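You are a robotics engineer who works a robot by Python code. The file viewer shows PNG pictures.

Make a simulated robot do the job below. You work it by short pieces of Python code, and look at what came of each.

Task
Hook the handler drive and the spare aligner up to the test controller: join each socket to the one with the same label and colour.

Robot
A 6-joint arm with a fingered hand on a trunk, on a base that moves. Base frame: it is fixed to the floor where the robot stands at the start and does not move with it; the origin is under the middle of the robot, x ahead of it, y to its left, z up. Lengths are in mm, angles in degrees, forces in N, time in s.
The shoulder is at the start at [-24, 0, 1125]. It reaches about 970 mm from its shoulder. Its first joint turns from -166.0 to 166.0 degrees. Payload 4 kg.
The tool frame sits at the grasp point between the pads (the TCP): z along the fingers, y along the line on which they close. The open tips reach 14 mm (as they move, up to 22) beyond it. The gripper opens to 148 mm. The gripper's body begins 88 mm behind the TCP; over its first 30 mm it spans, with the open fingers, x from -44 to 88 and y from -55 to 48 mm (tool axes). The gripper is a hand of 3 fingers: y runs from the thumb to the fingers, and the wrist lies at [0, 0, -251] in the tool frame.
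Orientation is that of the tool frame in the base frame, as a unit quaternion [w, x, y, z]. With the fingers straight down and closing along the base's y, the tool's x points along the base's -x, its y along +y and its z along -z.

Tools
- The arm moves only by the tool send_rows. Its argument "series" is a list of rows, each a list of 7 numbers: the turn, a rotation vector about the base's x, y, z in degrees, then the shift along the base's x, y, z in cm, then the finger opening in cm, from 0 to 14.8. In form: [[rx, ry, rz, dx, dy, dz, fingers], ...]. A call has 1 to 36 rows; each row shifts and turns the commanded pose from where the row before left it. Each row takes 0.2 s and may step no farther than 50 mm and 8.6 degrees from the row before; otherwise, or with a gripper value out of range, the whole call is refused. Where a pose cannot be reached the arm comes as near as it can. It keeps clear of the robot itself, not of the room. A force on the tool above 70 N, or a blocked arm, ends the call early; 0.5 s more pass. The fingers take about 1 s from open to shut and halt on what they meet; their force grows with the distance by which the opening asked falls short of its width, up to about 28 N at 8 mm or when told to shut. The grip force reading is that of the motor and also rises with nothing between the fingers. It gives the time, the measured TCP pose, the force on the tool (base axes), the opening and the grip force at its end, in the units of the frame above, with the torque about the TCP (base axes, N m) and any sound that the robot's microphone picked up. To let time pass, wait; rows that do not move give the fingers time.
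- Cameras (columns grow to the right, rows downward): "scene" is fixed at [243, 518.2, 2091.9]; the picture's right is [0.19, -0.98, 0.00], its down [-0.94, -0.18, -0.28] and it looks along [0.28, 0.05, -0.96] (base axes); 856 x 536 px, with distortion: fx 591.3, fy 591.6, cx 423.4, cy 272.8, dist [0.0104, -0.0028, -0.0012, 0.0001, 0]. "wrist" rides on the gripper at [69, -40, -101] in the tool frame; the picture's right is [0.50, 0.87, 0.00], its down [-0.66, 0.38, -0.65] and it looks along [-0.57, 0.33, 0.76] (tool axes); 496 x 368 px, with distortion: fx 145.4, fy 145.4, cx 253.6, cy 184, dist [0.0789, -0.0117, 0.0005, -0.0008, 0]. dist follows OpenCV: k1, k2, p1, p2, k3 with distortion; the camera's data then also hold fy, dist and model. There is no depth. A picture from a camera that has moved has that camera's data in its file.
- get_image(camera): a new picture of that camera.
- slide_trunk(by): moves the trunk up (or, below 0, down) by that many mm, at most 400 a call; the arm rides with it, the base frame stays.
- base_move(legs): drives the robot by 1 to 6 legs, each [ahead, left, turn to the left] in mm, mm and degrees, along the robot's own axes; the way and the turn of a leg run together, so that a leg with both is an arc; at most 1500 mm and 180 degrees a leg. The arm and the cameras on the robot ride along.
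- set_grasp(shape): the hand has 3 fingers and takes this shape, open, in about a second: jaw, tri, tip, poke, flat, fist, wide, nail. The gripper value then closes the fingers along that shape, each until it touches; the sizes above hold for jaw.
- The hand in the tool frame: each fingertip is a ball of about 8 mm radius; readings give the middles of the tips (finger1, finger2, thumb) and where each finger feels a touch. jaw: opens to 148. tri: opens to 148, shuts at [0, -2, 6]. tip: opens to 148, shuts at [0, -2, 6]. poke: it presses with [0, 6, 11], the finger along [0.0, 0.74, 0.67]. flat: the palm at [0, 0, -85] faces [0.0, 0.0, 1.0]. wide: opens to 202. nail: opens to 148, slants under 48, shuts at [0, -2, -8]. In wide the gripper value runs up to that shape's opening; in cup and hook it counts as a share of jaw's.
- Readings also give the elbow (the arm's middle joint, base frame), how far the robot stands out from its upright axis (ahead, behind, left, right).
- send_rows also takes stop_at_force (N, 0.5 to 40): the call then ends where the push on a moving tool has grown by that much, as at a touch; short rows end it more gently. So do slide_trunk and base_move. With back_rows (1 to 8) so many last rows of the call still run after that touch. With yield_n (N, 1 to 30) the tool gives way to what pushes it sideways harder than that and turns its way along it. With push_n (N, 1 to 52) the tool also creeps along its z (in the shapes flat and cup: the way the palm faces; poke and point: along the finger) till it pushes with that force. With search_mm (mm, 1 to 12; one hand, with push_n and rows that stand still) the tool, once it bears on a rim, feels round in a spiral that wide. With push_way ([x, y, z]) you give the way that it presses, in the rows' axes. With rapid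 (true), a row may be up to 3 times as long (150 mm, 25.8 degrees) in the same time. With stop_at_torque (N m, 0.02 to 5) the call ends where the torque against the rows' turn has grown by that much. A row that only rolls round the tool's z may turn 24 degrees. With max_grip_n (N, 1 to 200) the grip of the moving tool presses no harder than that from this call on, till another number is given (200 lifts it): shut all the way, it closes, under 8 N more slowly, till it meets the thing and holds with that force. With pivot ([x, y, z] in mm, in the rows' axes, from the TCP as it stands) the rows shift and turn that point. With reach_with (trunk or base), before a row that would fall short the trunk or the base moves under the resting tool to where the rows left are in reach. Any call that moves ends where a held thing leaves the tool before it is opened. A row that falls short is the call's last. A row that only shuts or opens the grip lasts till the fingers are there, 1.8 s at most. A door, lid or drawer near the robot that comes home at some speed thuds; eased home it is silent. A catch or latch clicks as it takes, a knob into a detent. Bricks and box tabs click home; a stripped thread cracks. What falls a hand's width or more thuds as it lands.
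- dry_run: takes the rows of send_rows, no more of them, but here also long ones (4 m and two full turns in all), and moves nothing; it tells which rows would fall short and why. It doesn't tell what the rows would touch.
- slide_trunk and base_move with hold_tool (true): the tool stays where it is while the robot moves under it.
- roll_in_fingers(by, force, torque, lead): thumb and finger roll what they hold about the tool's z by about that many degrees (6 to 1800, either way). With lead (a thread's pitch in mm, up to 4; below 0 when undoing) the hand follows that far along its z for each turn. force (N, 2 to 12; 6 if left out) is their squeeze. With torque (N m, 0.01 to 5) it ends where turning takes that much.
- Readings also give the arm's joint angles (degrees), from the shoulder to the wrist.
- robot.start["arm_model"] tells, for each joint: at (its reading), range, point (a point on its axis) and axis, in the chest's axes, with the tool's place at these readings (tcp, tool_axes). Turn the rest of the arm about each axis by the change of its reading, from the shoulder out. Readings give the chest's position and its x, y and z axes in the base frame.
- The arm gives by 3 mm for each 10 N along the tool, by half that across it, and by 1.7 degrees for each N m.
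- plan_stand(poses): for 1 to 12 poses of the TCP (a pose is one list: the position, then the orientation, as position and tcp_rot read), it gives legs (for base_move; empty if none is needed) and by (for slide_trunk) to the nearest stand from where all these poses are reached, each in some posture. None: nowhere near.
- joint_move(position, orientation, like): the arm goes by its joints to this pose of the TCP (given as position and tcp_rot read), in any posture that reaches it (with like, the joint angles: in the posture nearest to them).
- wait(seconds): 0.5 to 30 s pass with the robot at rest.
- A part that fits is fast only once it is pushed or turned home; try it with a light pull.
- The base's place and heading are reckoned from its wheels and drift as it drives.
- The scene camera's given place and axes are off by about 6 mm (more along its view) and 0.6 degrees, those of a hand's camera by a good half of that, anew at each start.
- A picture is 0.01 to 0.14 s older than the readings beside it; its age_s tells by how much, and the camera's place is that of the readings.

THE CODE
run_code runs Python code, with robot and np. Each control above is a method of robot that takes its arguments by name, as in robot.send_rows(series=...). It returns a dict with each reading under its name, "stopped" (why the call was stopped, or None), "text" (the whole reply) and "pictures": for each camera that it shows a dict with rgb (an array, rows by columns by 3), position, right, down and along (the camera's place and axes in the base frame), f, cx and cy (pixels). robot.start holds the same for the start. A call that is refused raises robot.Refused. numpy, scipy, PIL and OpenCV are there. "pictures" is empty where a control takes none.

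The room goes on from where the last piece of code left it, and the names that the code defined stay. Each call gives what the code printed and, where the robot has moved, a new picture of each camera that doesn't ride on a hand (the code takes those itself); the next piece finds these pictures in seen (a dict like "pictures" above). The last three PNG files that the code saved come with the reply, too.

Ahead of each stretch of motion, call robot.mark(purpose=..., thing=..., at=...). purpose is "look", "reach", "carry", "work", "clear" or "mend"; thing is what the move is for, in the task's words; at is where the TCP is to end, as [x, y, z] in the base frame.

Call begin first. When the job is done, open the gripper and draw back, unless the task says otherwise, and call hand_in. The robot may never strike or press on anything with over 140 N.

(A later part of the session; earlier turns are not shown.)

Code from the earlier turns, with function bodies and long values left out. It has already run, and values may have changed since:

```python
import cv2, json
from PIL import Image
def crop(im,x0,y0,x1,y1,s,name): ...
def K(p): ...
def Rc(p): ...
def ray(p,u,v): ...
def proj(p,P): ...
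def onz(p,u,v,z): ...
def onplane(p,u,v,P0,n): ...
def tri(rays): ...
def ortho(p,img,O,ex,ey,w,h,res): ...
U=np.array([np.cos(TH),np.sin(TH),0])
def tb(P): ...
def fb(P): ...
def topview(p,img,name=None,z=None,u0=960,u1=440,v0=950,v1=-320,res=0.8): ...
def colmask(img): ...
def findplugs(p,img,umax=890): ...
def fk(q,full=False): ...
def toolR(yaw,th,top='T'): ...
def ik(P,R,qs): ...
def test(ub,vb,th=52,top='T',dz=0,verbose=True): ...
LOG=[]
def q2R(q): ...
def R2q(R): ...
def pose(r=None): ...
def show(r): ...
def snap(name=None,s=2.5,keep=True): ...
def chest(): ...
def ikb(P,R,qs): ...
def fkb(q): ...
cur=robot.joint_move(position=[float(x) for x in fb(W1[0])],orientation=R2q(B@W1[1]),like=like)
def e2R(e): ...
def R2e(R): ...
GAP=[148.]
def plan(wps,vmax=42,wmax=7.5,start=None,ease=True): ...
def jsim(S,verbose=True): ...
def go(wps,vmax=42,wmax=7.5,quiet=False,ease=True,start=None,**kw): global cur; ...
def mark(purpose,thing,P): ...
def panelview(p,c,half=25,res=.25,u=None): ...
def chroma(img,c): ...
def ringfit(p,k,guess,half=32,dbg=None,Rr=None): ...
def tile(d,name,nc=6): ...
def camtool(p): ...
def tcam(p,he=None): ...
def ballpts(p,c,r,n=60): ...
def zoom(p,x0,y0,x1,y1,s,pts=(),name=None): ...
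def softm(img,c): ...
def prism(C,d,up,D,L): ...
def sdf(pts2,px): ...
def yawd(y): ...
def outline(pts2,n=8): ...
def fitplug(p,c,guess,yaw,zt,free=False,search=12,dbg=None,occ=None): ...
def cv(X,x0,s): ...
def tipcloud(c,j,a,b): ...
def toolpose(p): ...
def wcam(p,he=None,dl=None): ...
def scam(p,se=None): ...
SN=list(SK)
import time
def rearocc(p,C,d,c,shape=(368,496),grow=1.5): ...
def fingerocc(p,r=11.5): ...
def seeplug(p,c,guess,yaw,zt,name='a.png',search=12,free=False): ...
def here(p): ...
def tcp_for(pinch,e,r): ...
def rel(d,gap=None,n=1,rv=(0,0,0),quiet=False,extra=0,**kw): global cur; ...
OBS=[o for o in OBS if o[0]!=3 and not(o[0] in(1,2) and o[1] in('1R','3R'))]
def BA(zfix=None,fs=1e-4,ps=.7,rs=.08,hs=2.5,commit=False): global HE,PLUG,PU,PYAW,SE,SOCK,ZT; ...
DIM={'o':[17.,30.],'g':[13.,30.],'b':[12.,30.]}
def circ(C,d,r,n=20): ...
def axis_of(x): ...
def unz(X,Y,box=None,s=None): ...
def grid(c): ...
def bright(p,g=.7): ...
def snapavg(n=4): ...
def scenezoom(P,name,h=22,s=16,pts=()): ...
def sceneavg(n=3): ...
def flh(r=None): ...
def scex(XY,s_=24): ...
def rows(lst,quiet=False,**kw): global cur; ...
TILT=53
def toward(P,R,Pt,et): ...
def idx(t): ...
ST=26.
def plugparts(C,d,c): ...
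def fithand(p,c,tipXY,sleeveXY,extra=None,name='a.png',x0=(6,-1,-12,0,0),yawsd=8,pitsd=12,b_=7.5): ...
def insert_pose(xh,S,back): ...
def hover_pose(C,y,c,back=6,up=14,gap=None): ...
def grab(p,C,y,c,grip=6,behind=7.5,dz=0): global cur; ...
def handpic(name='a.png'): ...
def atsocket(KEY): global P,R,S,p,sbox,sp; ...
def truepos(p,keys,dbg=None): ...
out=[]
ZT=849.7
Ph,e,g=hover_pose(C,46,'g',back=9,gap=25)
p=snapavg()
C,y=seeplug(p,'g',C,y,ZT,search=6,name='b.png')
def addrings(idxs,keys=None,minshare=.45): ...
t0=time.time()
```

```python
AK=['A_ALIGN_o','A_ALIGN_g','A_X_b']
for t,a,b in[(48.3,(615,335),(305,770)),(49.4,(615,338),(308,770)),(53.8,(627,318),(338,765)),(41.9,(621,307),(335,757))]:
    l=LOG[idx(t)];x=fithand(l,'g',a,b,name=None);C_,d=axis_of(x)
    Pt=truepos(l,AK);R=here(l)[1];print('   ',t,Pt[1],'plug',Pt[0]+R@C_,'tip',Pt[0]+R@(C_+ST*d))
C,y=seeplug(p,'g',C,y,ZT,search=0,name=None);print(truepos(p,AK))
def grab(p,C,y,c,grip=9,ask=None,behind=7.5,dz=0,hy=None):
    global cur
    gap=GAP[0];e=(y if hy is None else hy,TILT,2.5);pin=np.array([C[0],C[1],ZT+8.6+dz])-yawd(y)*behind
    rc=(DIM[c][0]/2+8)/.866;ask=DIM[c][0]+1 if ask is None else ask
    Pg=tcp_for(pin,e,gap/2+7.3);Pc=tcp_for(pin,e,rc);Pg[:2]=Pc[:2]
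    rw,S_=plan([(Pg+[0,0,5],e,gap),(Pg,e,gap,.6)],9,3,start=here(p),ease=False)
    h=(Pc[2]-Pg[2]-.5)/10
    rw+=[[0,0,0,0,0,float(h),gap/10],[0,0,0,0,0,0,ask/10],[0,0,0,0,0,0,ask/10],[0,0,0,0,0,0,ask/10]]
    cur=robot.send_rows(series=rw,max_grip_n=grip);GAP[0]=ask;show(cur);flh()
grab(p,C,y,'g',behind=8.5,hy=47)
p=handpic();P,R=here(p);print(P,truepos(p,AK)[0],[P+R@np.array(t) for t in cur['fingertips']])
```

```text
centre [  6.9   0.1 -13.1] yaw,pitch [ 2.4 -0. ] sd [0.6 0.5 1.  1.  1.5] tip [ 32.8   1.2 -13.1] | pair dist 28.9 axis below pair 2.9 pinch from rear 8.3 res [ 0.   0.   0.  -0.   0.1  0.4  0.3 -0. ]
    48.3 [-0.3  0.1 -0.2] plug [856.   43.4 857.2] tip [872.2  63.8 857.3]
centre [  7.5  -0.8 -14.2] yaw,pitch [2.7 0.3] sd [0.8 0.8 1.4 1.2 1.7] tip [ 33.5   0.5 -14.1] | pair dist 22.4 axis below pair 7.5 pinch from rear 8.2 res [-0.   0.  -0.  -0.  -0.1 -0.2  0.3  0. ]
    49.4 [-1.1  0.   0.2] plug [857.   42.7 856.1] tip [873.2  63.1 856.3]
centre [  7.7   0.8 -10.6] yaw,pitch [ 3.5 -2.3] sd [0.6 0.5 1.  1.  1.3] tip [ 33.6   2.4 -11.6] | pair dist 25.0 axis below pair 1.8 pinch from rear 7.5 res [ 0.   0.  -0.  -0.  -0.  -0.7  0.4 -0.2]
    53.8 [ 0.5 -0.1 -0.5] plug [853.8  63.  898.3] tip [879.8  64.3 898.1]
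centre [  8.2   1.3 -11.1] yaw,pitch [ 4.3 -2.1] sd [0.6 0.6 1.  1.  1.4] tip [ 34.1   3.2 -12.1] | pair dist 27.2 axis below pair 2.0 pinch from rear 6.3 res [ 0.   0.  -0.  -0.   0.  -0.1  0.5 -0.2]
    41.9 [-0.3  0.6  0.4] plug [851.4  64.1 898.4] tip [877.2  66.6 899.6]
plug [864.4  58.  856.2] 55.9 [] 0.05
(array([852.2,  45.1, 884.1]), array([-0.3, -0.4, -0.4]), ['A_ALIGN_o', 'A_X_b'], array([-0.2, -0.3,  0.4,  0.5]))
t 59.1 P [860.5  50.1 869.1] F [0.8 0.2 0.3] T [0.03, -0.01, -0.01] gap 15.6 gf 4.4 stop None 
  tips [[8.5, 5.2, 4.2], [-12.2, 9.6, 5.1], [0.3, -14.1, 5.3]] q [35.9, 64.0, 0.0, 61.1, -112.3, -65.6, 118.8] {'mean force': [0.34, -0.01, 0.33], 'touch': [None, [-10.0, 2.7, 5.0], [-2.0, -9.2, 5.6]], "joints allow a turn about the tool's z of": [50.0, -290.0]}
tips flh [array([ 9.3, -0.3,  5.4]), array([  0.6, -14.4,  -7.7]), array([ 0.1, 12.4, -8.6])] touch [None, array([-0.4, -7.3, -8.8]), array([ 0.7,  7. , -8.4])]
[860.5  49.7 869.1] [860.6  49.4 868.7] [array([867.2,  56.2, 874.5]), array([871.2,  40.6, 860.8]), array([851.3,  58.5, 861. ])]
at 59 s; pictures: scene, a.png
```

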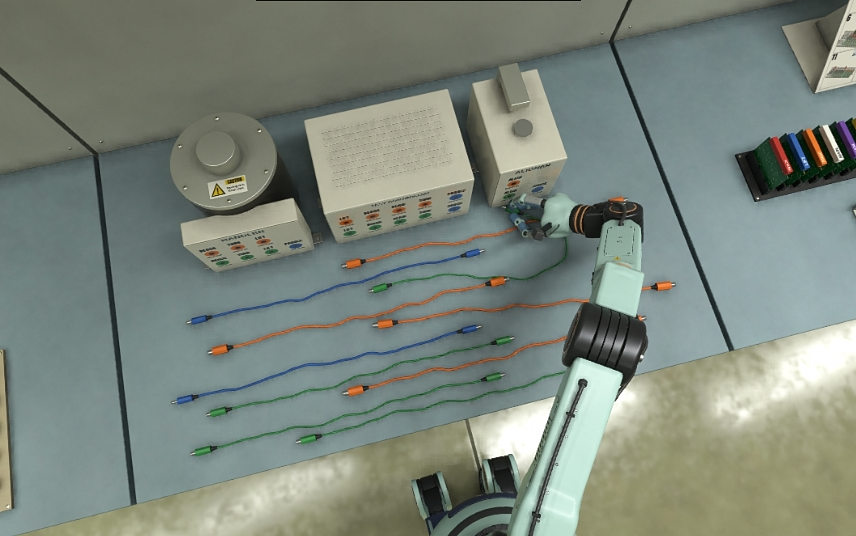

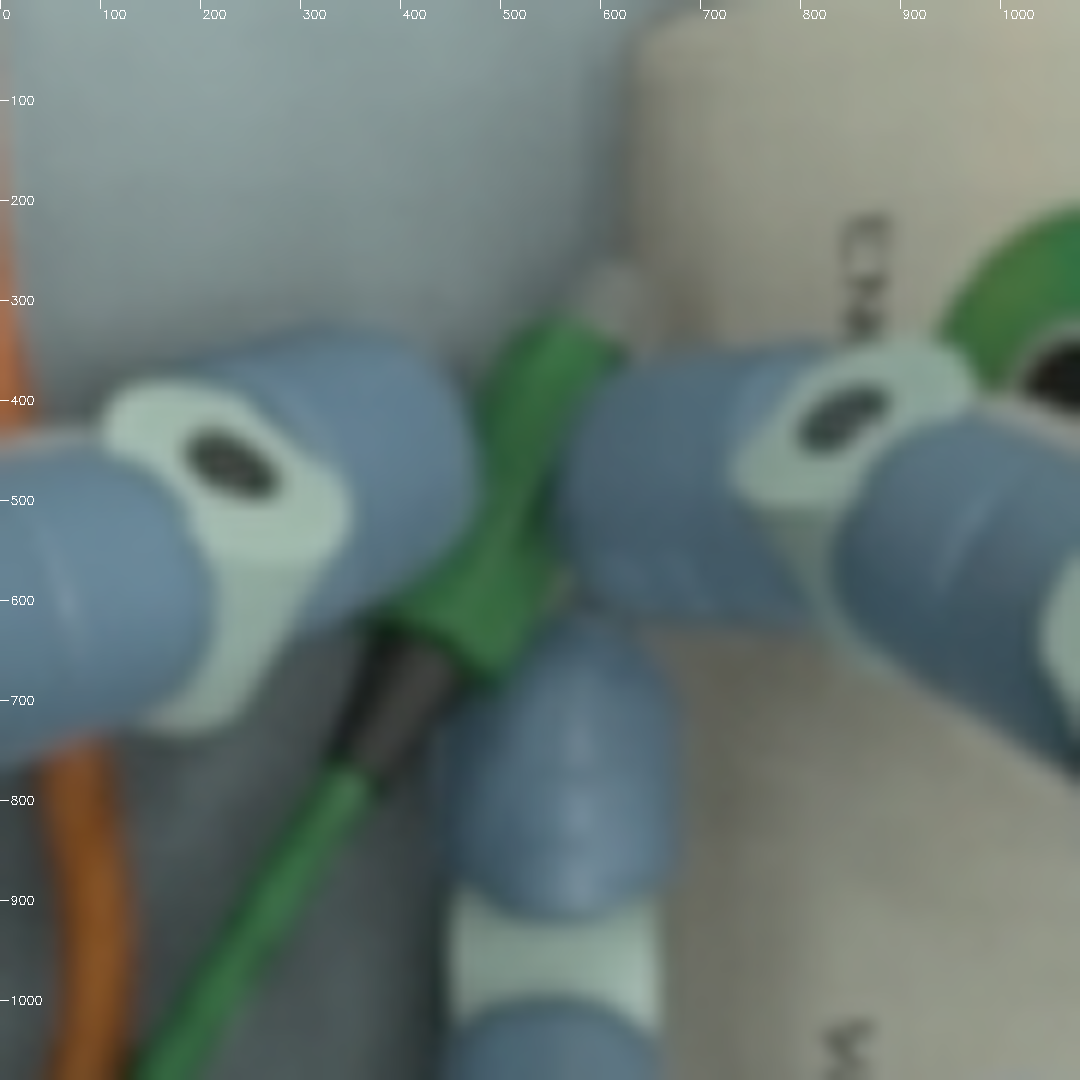

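```python
x=fithand(p,'g',(617,305),(355,778),name=None);C_,d=axis_of(x);print(P+R@C_,P+R@(C_+26*d))
rows([([0,0,0],14)]*4,push_n=7,push_way=[0,0,-1])
p=handpic();P,R=here(p);print(P,truepos(p,AK)[0],[P+R@np.array(t) for t in cur['fingertips']])
```

```text
centre [  8.4   0.  -11.7] yaw,pitch [ 8.1 -1.7] sd [0.6 0.5 0.9 1.1 1.4] tip [ 34.1   3.7 -12.4] | pair dist 26.8 axis below pair 3.3 pinch from rear 6.8 res [ 0.   0.1 -0.  -0.1  0.  -0.2  1.  -0.1]
[865.9  56.2 857.5] [880.7  77.5 857. ]
t 60.0 P [859.8  50.1 866.9] F [-0.   1.1  7.5] T [0.05, -0.01, -0.04] gap 14.8 gf 2.1 stop None 
  tips [[10.1, 6.0, 3.8], [-11.6, 10.4, 5.1], [-0.4, -13.1, 4.9]] q [35.9, 64.2, 0.0, 61.1, -112.1, -65.6, 118.5] {'mean force': [-0.88, 0.3, 5.26], 'touch': [None, [-14.5, 6.4, 7.4], [-4.4, -12.4, 10.9]], "joints allow a turn about the tool's z of": [50.0, -290.0]}
tips flh [array([10.1, -0.1,  7.1]), array([  1.2, -14.8,  -6.9]), array([-0.2, 11.1, -8.5])] touch [None, array([  0.3, -12.8, -11.9]), array([  2.7,   8.5, -14.6])]
[860.4  49.7 867.1] [860.1  49.5 867.2] [array([867.6,  56.7, 874.3]), array([871.8,  40.6, 859.6]), array([851.9,  57.4, 859.1])]
at 60 s; pictures: scene, a.png
```

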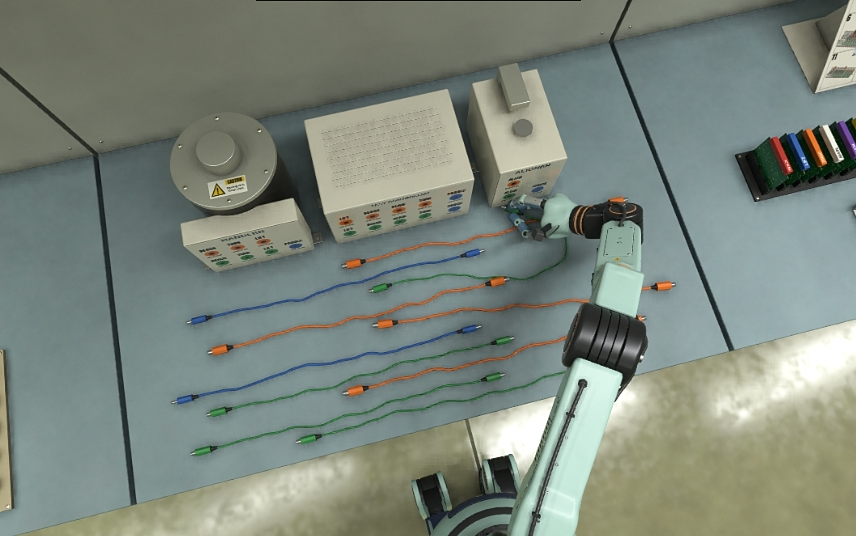

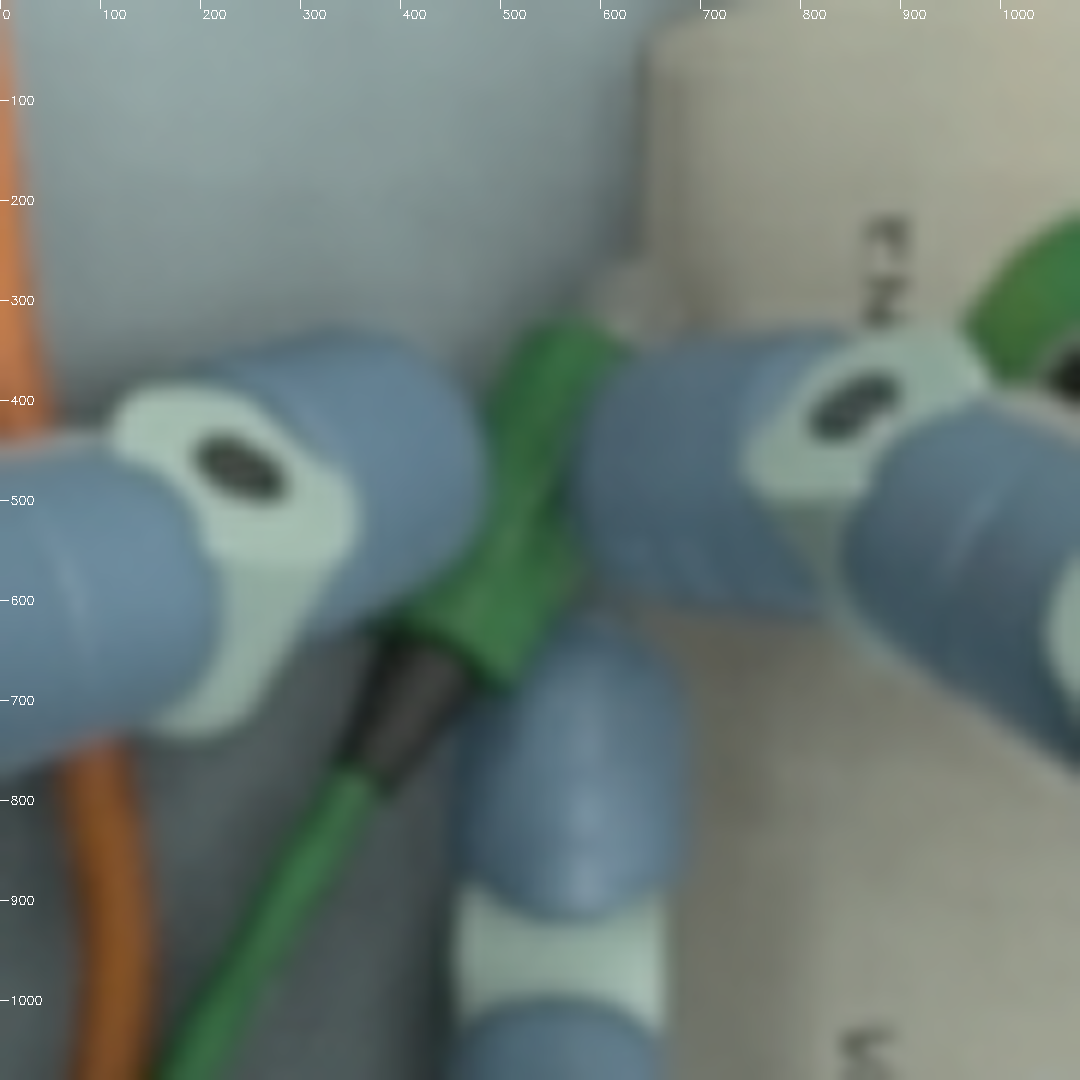

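```python
xh=fithand(p,'g',(628,308),(365,780),name=None);C_,d=axis_of(xh);print(P+R@C_,P+R@(C_+26*d))
KEY='A_ALIGN_g';S=SOCK[KEY]
Pi,ei=insert_pose(xh,S,4);print(Pi,ei)
mark('carry','green lead',Pi)
GAP[0]=11
go([([852,45,882],(45,54,2),11),([840,55,903],(15,55,1),11),(Pi,ei,11)],25,7.5,start=here(p),max_grip_n=7.5);flh()
atsocket(KEY);print(truepos(p,AK))
```

```text
centre [  8.9  -0.8 -11.5] yaw,pitch [ 8.2 -1.1] sd [0.6 0.5 1.  1.1 1.5] tip [ 34.6   2.9 -12. ] | pair dist 26.0 axis below pair 3.6 pinch from rear 6.4 res [ 0.   0.1 -0.  -0.1  0.  -0.3  1.  -0.1]
[866.8  56.  855.7] [881.7  77.3 855.5]
[844.9  65.4 909.8] [-8.2 54.1  0. ]
t 62.3 P [844.5  64.1 906.5] F [-0.3 -0.3  0.6] T [0.0, 0.0, 0.01] gap 14.3 gf 7.1 stop None 
  tips [[4.3, 2.3, 0.4], [-11.5, 8.9, 5.1], [-0.4, -13.1, 4.9]] q [23.1, 40.2, 0.0, 108.0, -26.7, -31.6, 76.9] {'touch': [[-0.2, 3.1, 8.7], [-10.6, 4.4, 5.2], [-2.8, -7.9, 5.9]], "joints allow a turn about the tool's z of": [90.0, -250.0]}
tips flh [array([3.3, 0.2, 3.7]), array([  0.8, -13.5,  -7.5]), array([-0.2, 11.1, -8.5])] touch [array([ 7.8, -2.8, -4.1]), array([-0. , -9.1, -8.7]), array([ 0.9,  5.4, -8.6])]
P [844.6  63.8 906.9] S [883.8  62.8 898.1] (np.float64(0.12), 0.94)
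(array([845.1,  63.9, 906.7]), array([ 0.5,  0.1, -0.2]), ['A_ALIGN_o', 'A_ALIGN_g'], array([-0.1, -0.2,  0.1,  0.3]))
at 62 s; pictures: scene, a.png, b.png
```

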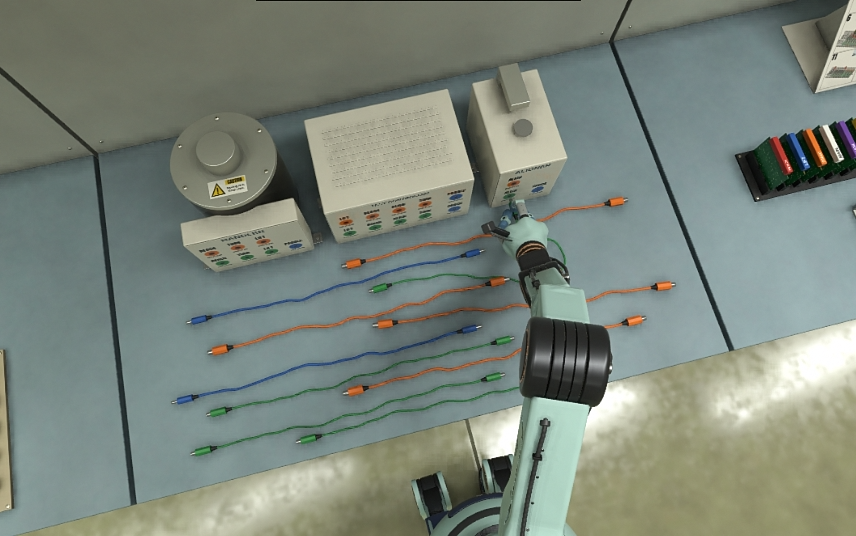

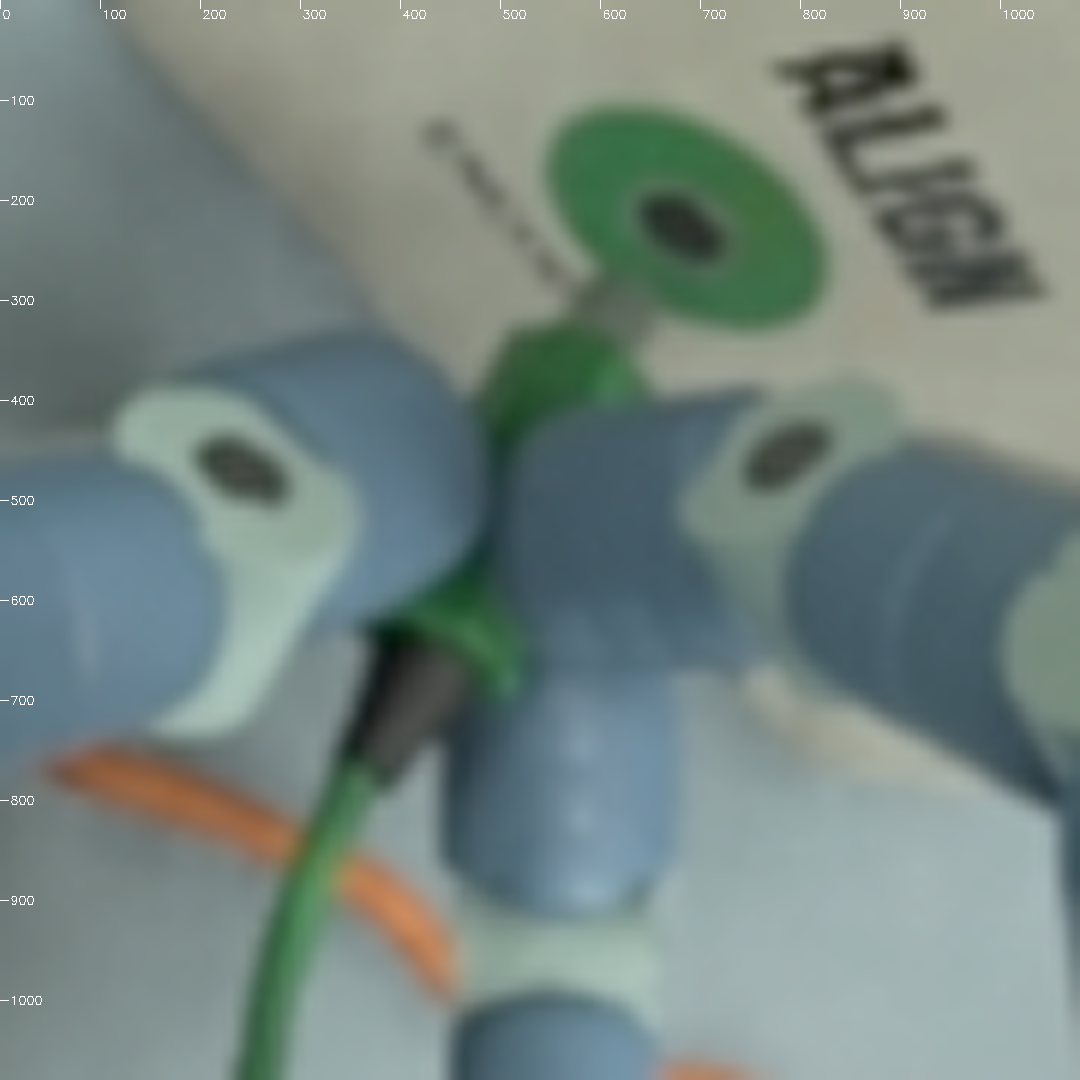

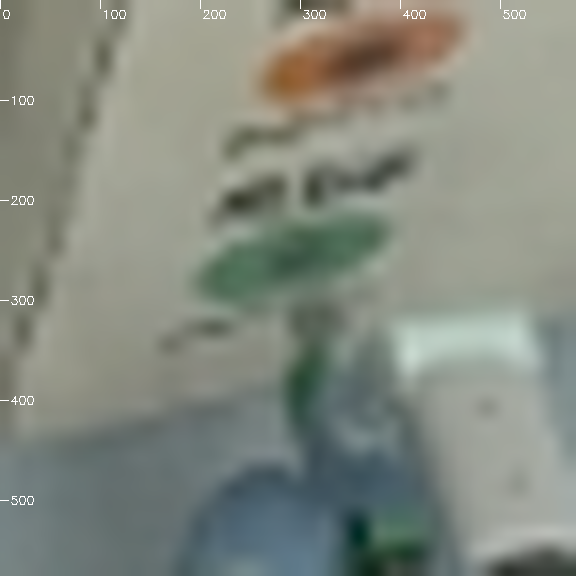

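```python
xh=fithand(p,'g',(612,315),(362,780),extra=scex((317,318),22),name=None,b_=7)
Pt=truepos(p,AK)[0];C_,d=axis_of(xh);tip=Pt+R@(C_+ST*d);print(tip,SOCK[KEY],np.round(R@d,3).tolist())
dd=SOCK[KEY]-tip
mark('work','green lead',P+dd+[11,0,0])
rows([([dd[0]-3,dd[1],dd[2]],11),([3.5,0,0],11)])
p=handpic();P,R=here(p);print(truepos(p,AK)[0]-Pt)
```

```text
centre [  8.3  -0.4 -11.8] yaw,pitch [ 7.  -4.2] sd [0.5 0.5 0.9 1.  1.3] tip [ 34.1   2.7 -13.7] | pair dist 24.6 axis below pair 3.2 pinch from rear 6.6 res [ 0.2 -0.  -0.  -0.2 -0.2 -0.4  0.9 -0.4 -0.   0.8]
[879.5  61.9 893.5] [883.8  63.3 898.5] [0.998, -0.018, -0.058]
t 63.0 P [849.1  66.2 911.5] F [0.  0.8 1. ] T [-0.0, -0.03, 0.04] gap 14.3 gf 7.4 stop None 
  tips [[4.3, 2.3, 0.4], [-12.5, 7.9, 5.0], [-0.4, -13.1, 4.9]] q [22.7, 39.8, 0.0, 107.3, -26.9, -30.5, 77.6] {'touch': [[-0.2, 2.7, 8.7], [-10.4, 4.1, 4.7], [-2.1, -7.6, 6.1]], "joints allow a turn about the tool's z of": [90.0, -250.0]}
tips flh [array([3.3, 0.2, 3.7]), array([ -0.1, -13.1,  -8.5]), array([-0.2, 11.1, -8.5])] touch [array([ 7.7, -2.4, -4.3]), array([-0.4, -8.8, -8.4]), array([ 1.5,  5.5, -8.2])]
[5.  2.1 5.3]
at 63 s; pictures: scene, a.png
```

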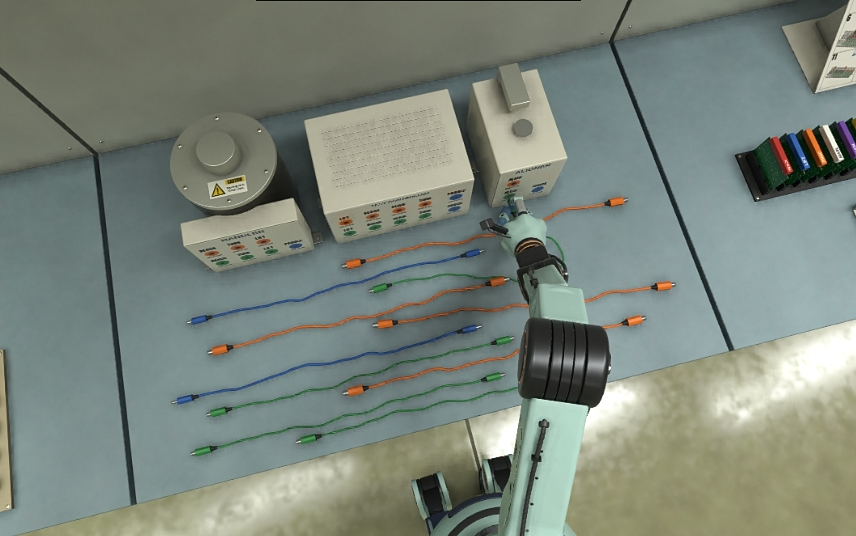

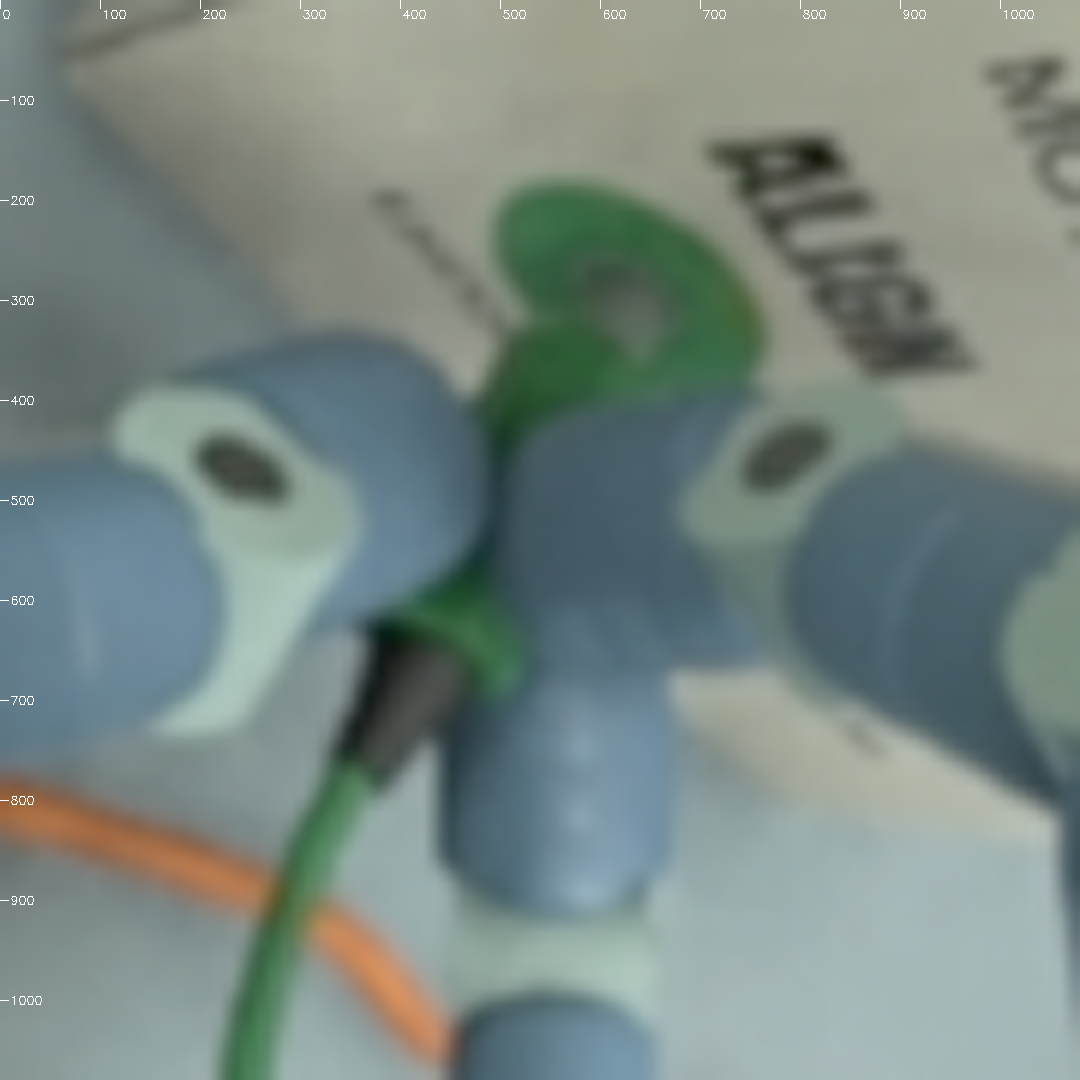

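```python
def small(name='a.png'):
    p=snapavg();Image.fromarray(grid(zoom(bright(p,.6),225,132,280,200,12))).save(name);return p
rows([([2,0,0],11),([0,0,0],11)])
p=handpic();P,R=here(p);print(truepos(p,AK)[0]-Pt)
```

```text
t 63.5 P [852.6  66.8 911. ] F [-0.8  0.2  0.3] T [-0.0, 0.01, 0.01] gap 14.4 gf 7.5 stop None 
  tips [[4.7, 2.8, 1.4], [-12.5, 7.9, 5.0], [-0.4, -13.1, 4.9]] q [22.6, 39.9, 0.0, 107.0, -26.8, -30.3, 77.6] {'touch': [[0.2, 2.0, 7.9], [-10.3, 3.6, 4.9], [-2.5, -8.7, 6.7]], "joints allow a turn about the tool's z of": [90.0, -250.0]}
tips flh [array([ 4.4, -0.1,  3.5]), array([ -0.1, -13.1,  -8.5]), array([-0.2, 11.1, -8.5])] touch [array([ 7. , -1.6, -3.8]), array([-0.4, -8.3, -8.6]), array([ 1.4,  6.3, -9.2])]
[6.7 2.6 5.2]
at 64 s; pictures: scene, a.png
```

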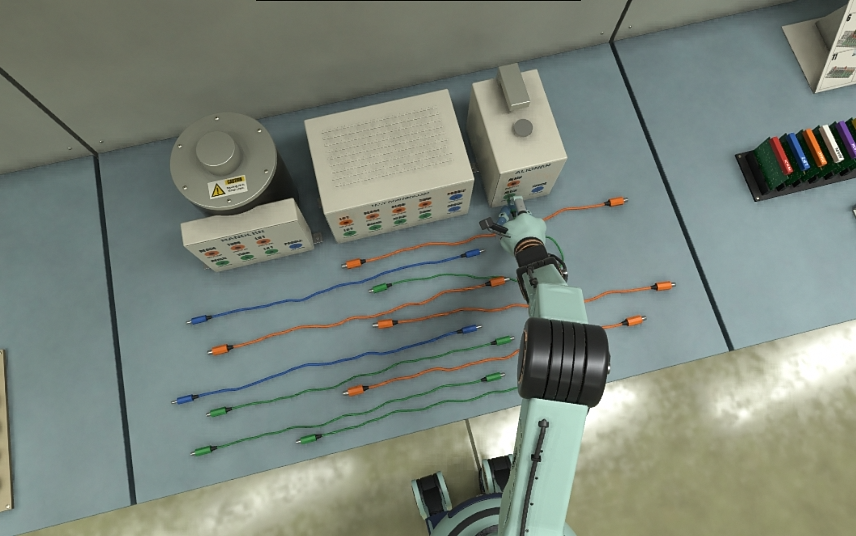

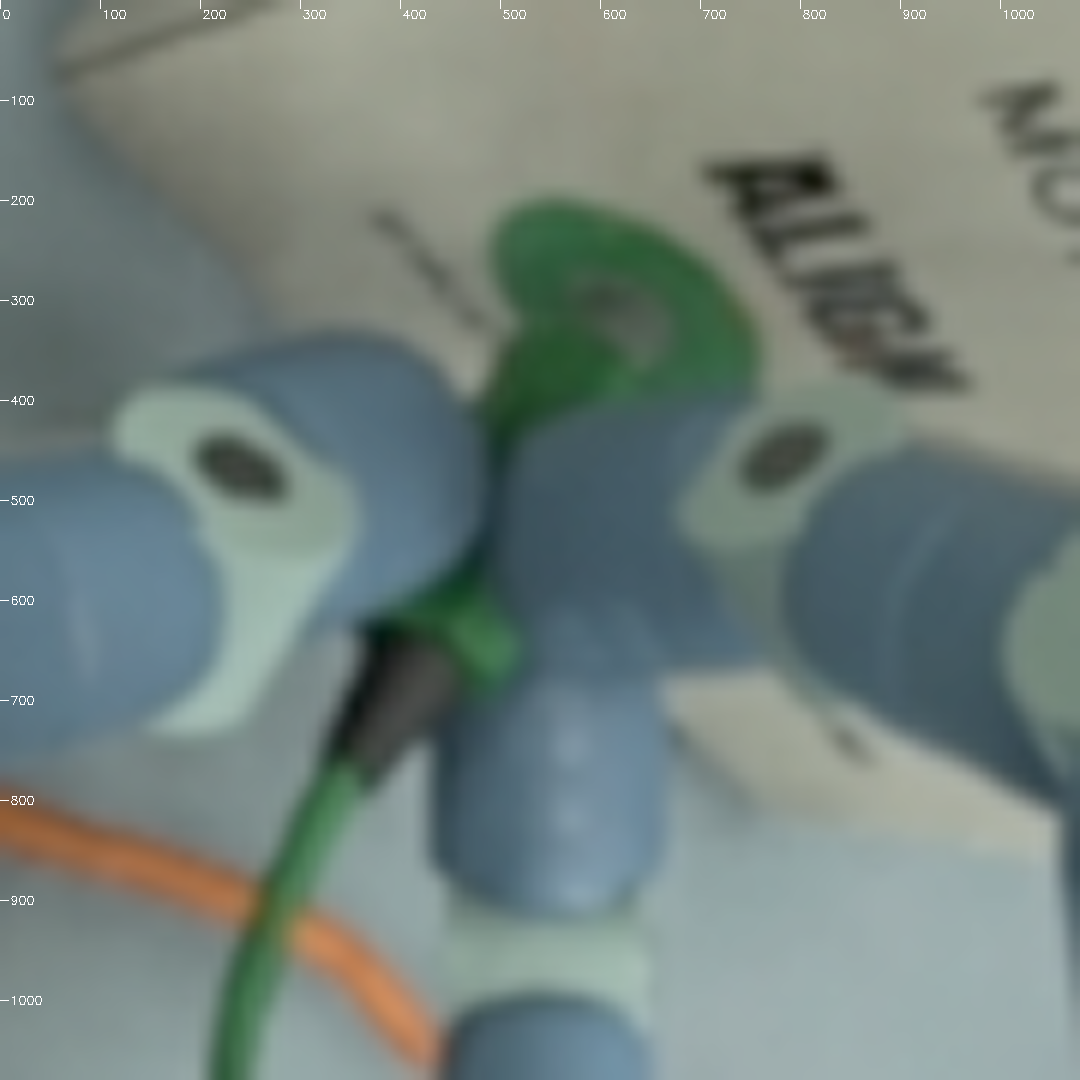

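```python
rows([([2,-.4,0],11),([2,0,0],11),([0,0,0],11)])
p=handpic();P,R=here(p);print(truepos(p,AK)[0]-Pt)
```

```text
t 64.2 P [854.2  67.4 912. ] F [-5.5 -0.2  0.3] T [-0.0, 0.02, 0.0] gap 14.8 gf 7.3 stop None 
  tips [[4.7, 2.8, 1.4], [-12.7, 7.8, 6.0], [0.1, -14.4, 4.8]] q [22.5, 40.2, 0.0, 106.3, -27.0, -29.8, 77.9] {'touch': [[1.2, -0.2, 8.0], [-9.8, 2.9, 4.4], [-3.0, -8.7, 5.9]], "joints allow a turn about the tool's z of": [90.0, -250.0]}
tips flh [array([ 4.4, -0.1,  3.5]), array([  0.5, -13.1,  -9.3]), array([-0.4, 12.5, -8.6])] touch [array([ 7. ,  0.8, -4.1]), array([-0.7, -7.4, -8.3]), array([ 0.5,  6. , -9.1])]
[9.5 2.6 5.3]
at 64 s; pictures: scene, a.png
```

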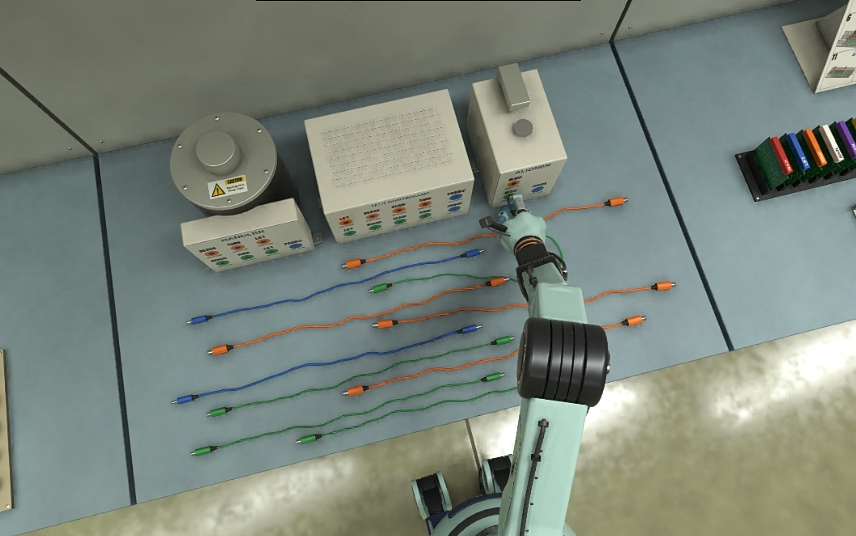

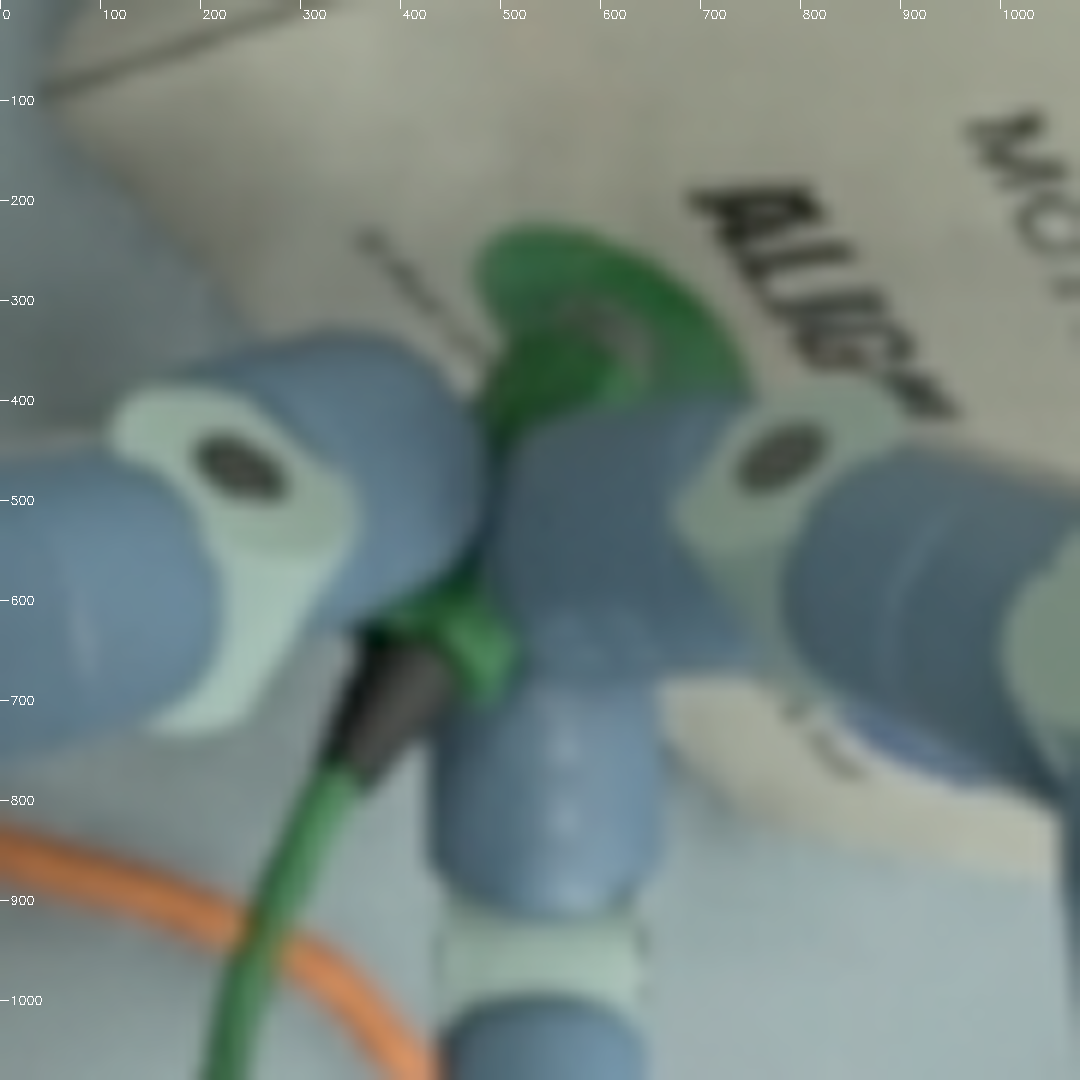

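```python
rows([([2,0,0],11),([2,0,0],11),([0,0,0],11)])
p=handpic();P,R=here(p);print(truepos(p,AK)[0]-Pt)
```

```text
t 65.2 P [856.9  67.7 912.8] F [-8.5  1.1  1. ] T [-0.0, 0.11, 0.02] gap 13.9 gf 7.4 stop None 
  tips [[4.6, 2.1, 1.6], [-12.7, 7.8, 6.0], [0.1, -14.4, 4.8]] q [22.4, 40.4, 0.0, 105.8, -27.2, -29.5, 78.2] {'touch': [[2.1, -0.2, 8.9], [-10.9, 3.9, 5.5], [-3.7, -9.1, 5.3]], "joints allow a turn about the tool's z of": [90.0, -250.0]}
tips flh [array([4.3, 0.5, 3.1]), array([  0.5, -13.1,  -9.3]), array([-0.4, 12.5, -8.6])] touch [array([ 8.1,  1.2, -4. ]), array([-0.1, -8.8, -9.3]), array([-0.4,  6. , -9.4])]
[11.2  1.9  5.1]
at 65 s; pictures: scene, a.png
```

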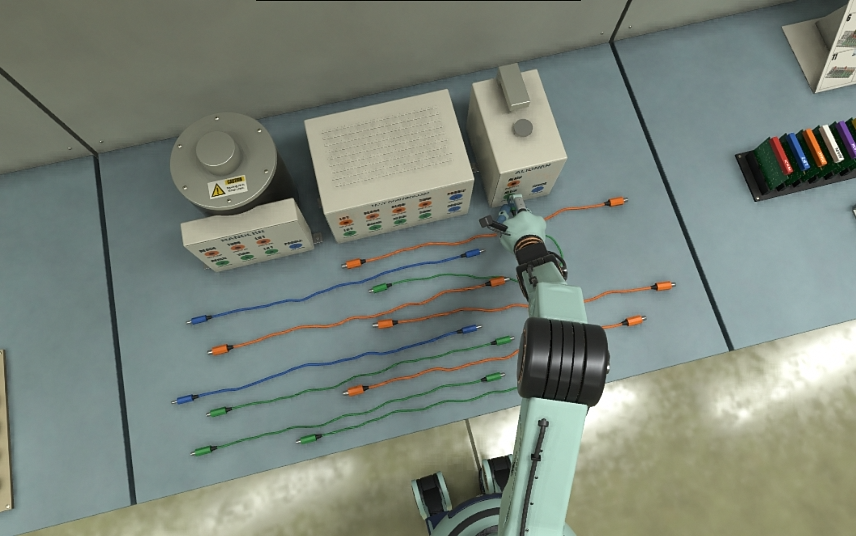

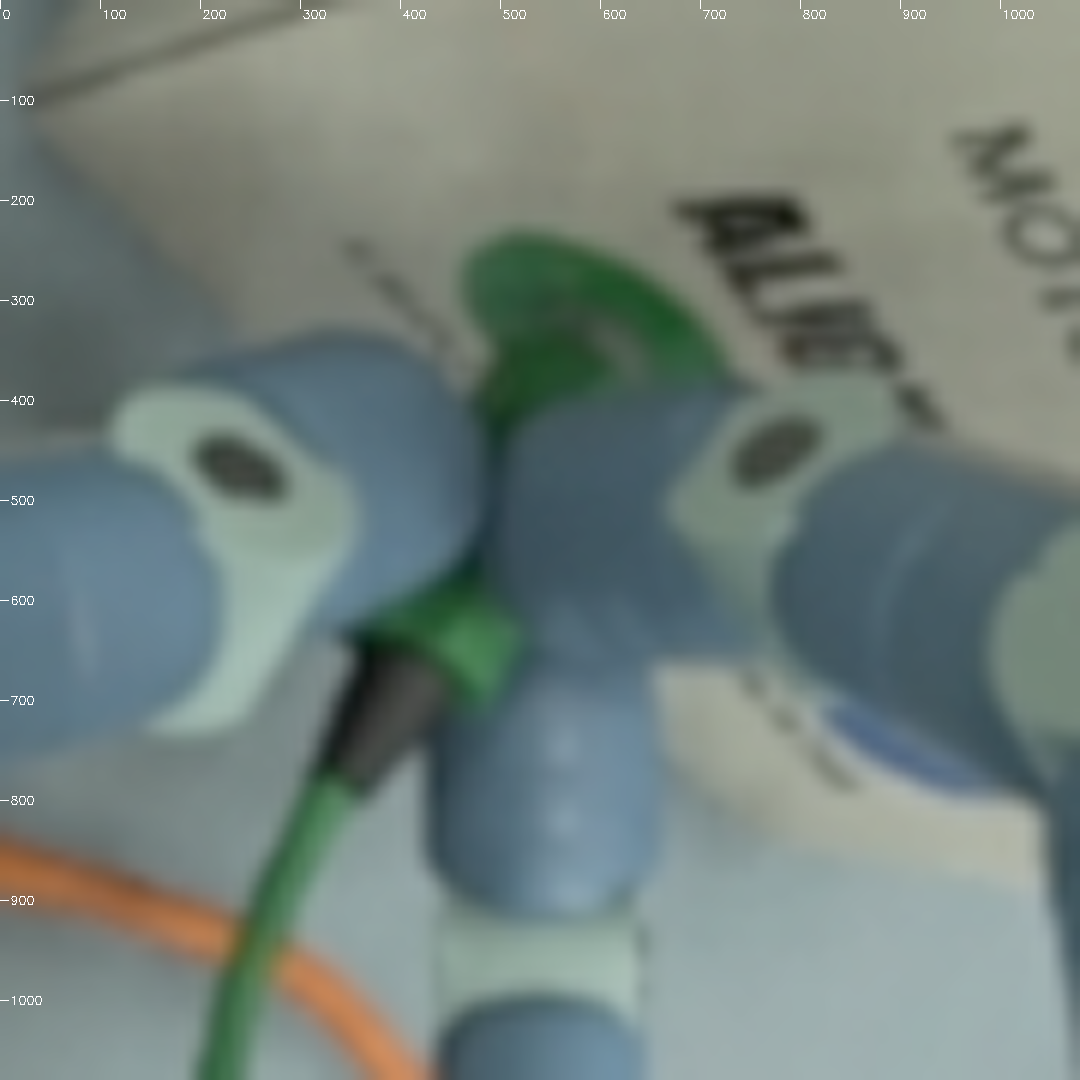

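```python
rows([([0,-.7,-1.5],8),([1.5,0,0],8),([1.5,0,0],8),([0,0,0],8)],max_grip_n=11)
p=handpic();P,R=here(p);print(truepos(p,AK)[0]-Pt)
```

```text
t 66.0 P [857.3  66.8 911.6] F [-9.4  1.3  2. ] T [0.01, 0.09, -0.01] gap 14.5 gf 10.7 stop None 
  tips [[4.2, 2.2, 0.0], [-12.7, 7.8, 6.0], [0.2, -13.4, 5.3]] q [22.4, 40.6, 0.0, 105.3, -27.4, -29.2, 78.4] {'touch': [[1.7, -0.2, 8.9], [-10.1, 2.5, 5.2], [-2.6, -8.7, 6.0]], "joints allow a turn about the tool's z of": [90.0, -250.0]}
tips flh [array([2.9, 0.2, 3.8]), array([  0.5, -13.1,  -9.3]), array([ 0.3, 11.7, -8.4])] touch [array([ 7.9,  1. , -4.3]), array([-0.4, -7.2, -9.1]), array([ 0.8,  6.2, -8.9])]
[13.   1.3  5. ]
at 66 s; pictures: scene, a.png
```

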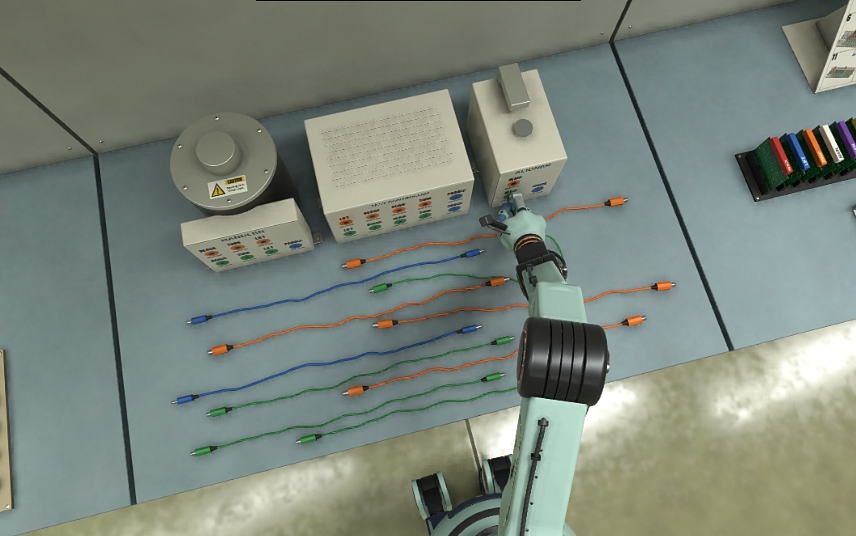

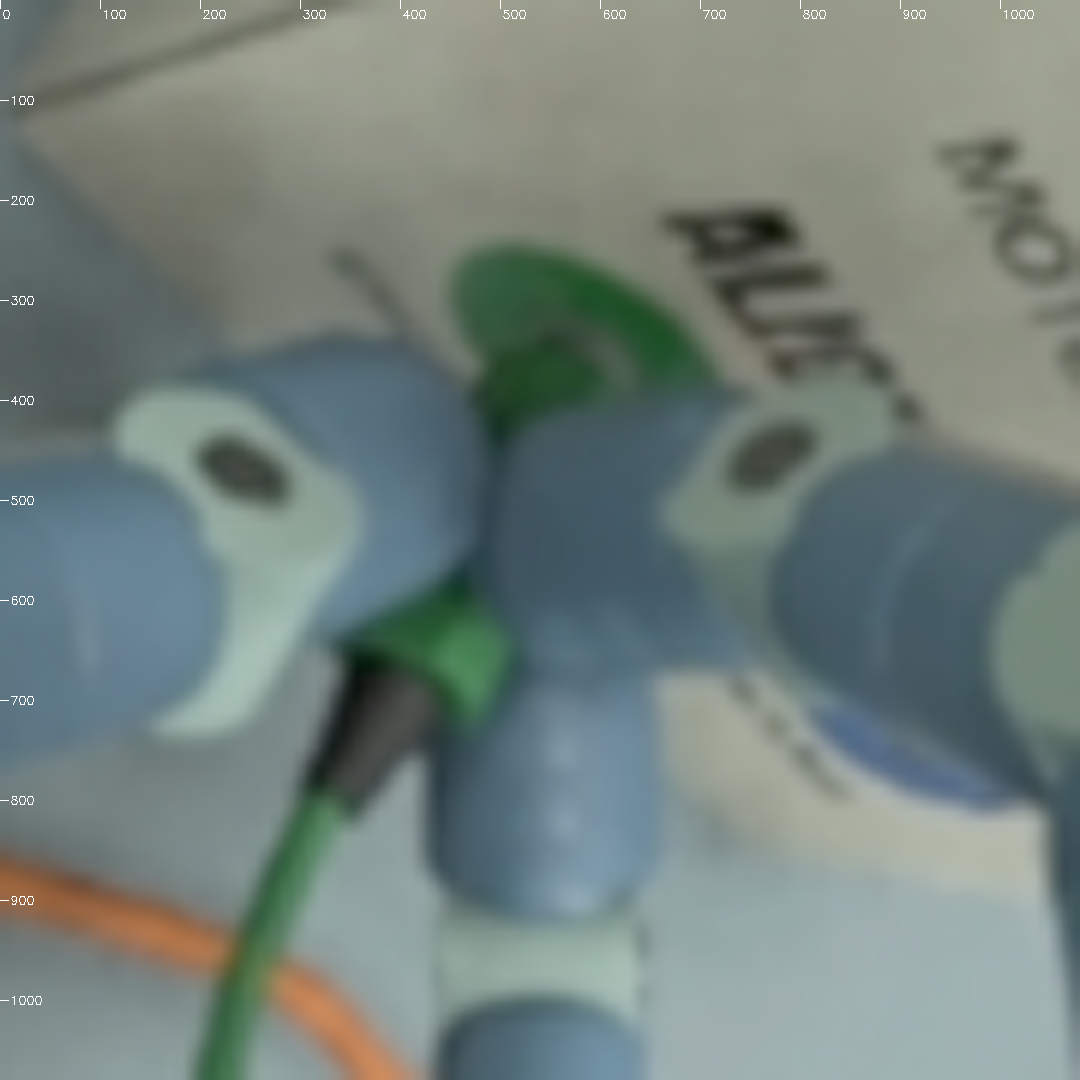

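```python
def wtrue(p,keys): 
    t=truepos(p,keys);return wcam(p,dl=np.r_[fb(t[1]),0,0,0])
def depth(p,KEY,XY,keys):
    """sleeve end against the socket's axis: gap to flush, and miss distance (left+, up+)"""
    o,d=ray(wtrue(p,keys),*unz(*XY));o=tb(o);d=tb(d);S=SOCK[KEY]
    t=((S-o)[1:]@d[1:])/(d[1:]@d[1:]);Q=o+t*d;return (S[0]-41-Q[0]).round(1),(Q-S)[1:]
for t,XY in[(63.0,(360,780)),(63.5,(352,780)),(64.2,(347,782)),(65.2,(345,790)),(66.0,(335,806))]: print(t,depth(LOG[idx(t)],KEY,XY,AK))
sp,sbox=scenezoom(P+[20,0,-10],'b.png',h=18,s=20,pts=[SOCK[KEY]-[k,0,0] for k in(0,30,42)])
```

```text
63.0 (np.float64(9.4), array([-0.4,  0.3]))
63.5 (np.float64(8.0), array([ 0.4, -0.3]))
64.2 (np.float64(5.5), array([ 0.6, -0.4]))
65.2 (np.float64(4.5), array([ 0., -0.]))
66.0 (np.float64(4.4), array([-0.3,  0.2]))
at 66 s; pictures: b.png
```

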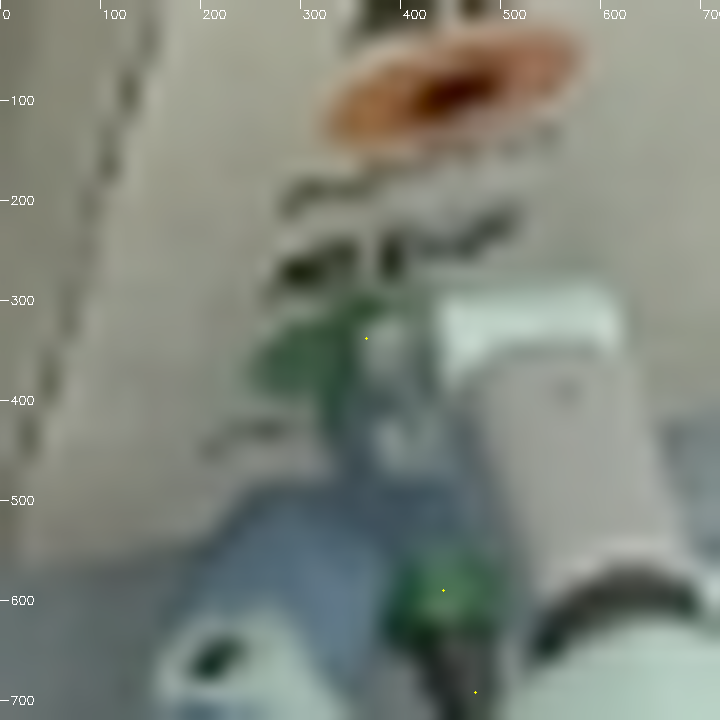

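```python
cmd=np.array([862.8,65.4,910.4]);tg=np.array([841.2,63.3,902.6])
mark('work','green lead',tg)
e0=R2e(R);print(e0)
d=tg-cmd-[-4.5,0,0]
rows([([-4.5,0,0],17),([0,0,0],21),(d*[.6,.5,.4],22,(0,0,-e0[0]/2)),(d*[.4,.5,.6],22,(0,0,-e0[0]/2))])
p=handpic();P,R=here(p);print(truepos(p,AK)[0])
```

```text
[-8.  53.8  0.1]
t 67.7 P [840.   65.6 903.9] F [ 0.4 -1.1  0. ] T [-0.0, 0.02, -0.02] gap 22.5 gf 0.0 stop None 
  tips [[12.6, 7.0, 4.3], [-15.8, 10.1, 6.1], [0.7, -18.0, 5.2]] q [26.4, 41.3, 0.0, 106.8, -42.5, -34.8, 83.9] {"joints allow a turn about the tool's z of": [90.0, -250.0]}
tips flh [array([12.1,  0.2,  8.9]), array([ -0.3, -16.6, -10.6]), array([-0.9, 15.9, -9.8])] touch []
[840.3  63.8 903.2]
at 68 s; pictures: scene, a.png
```

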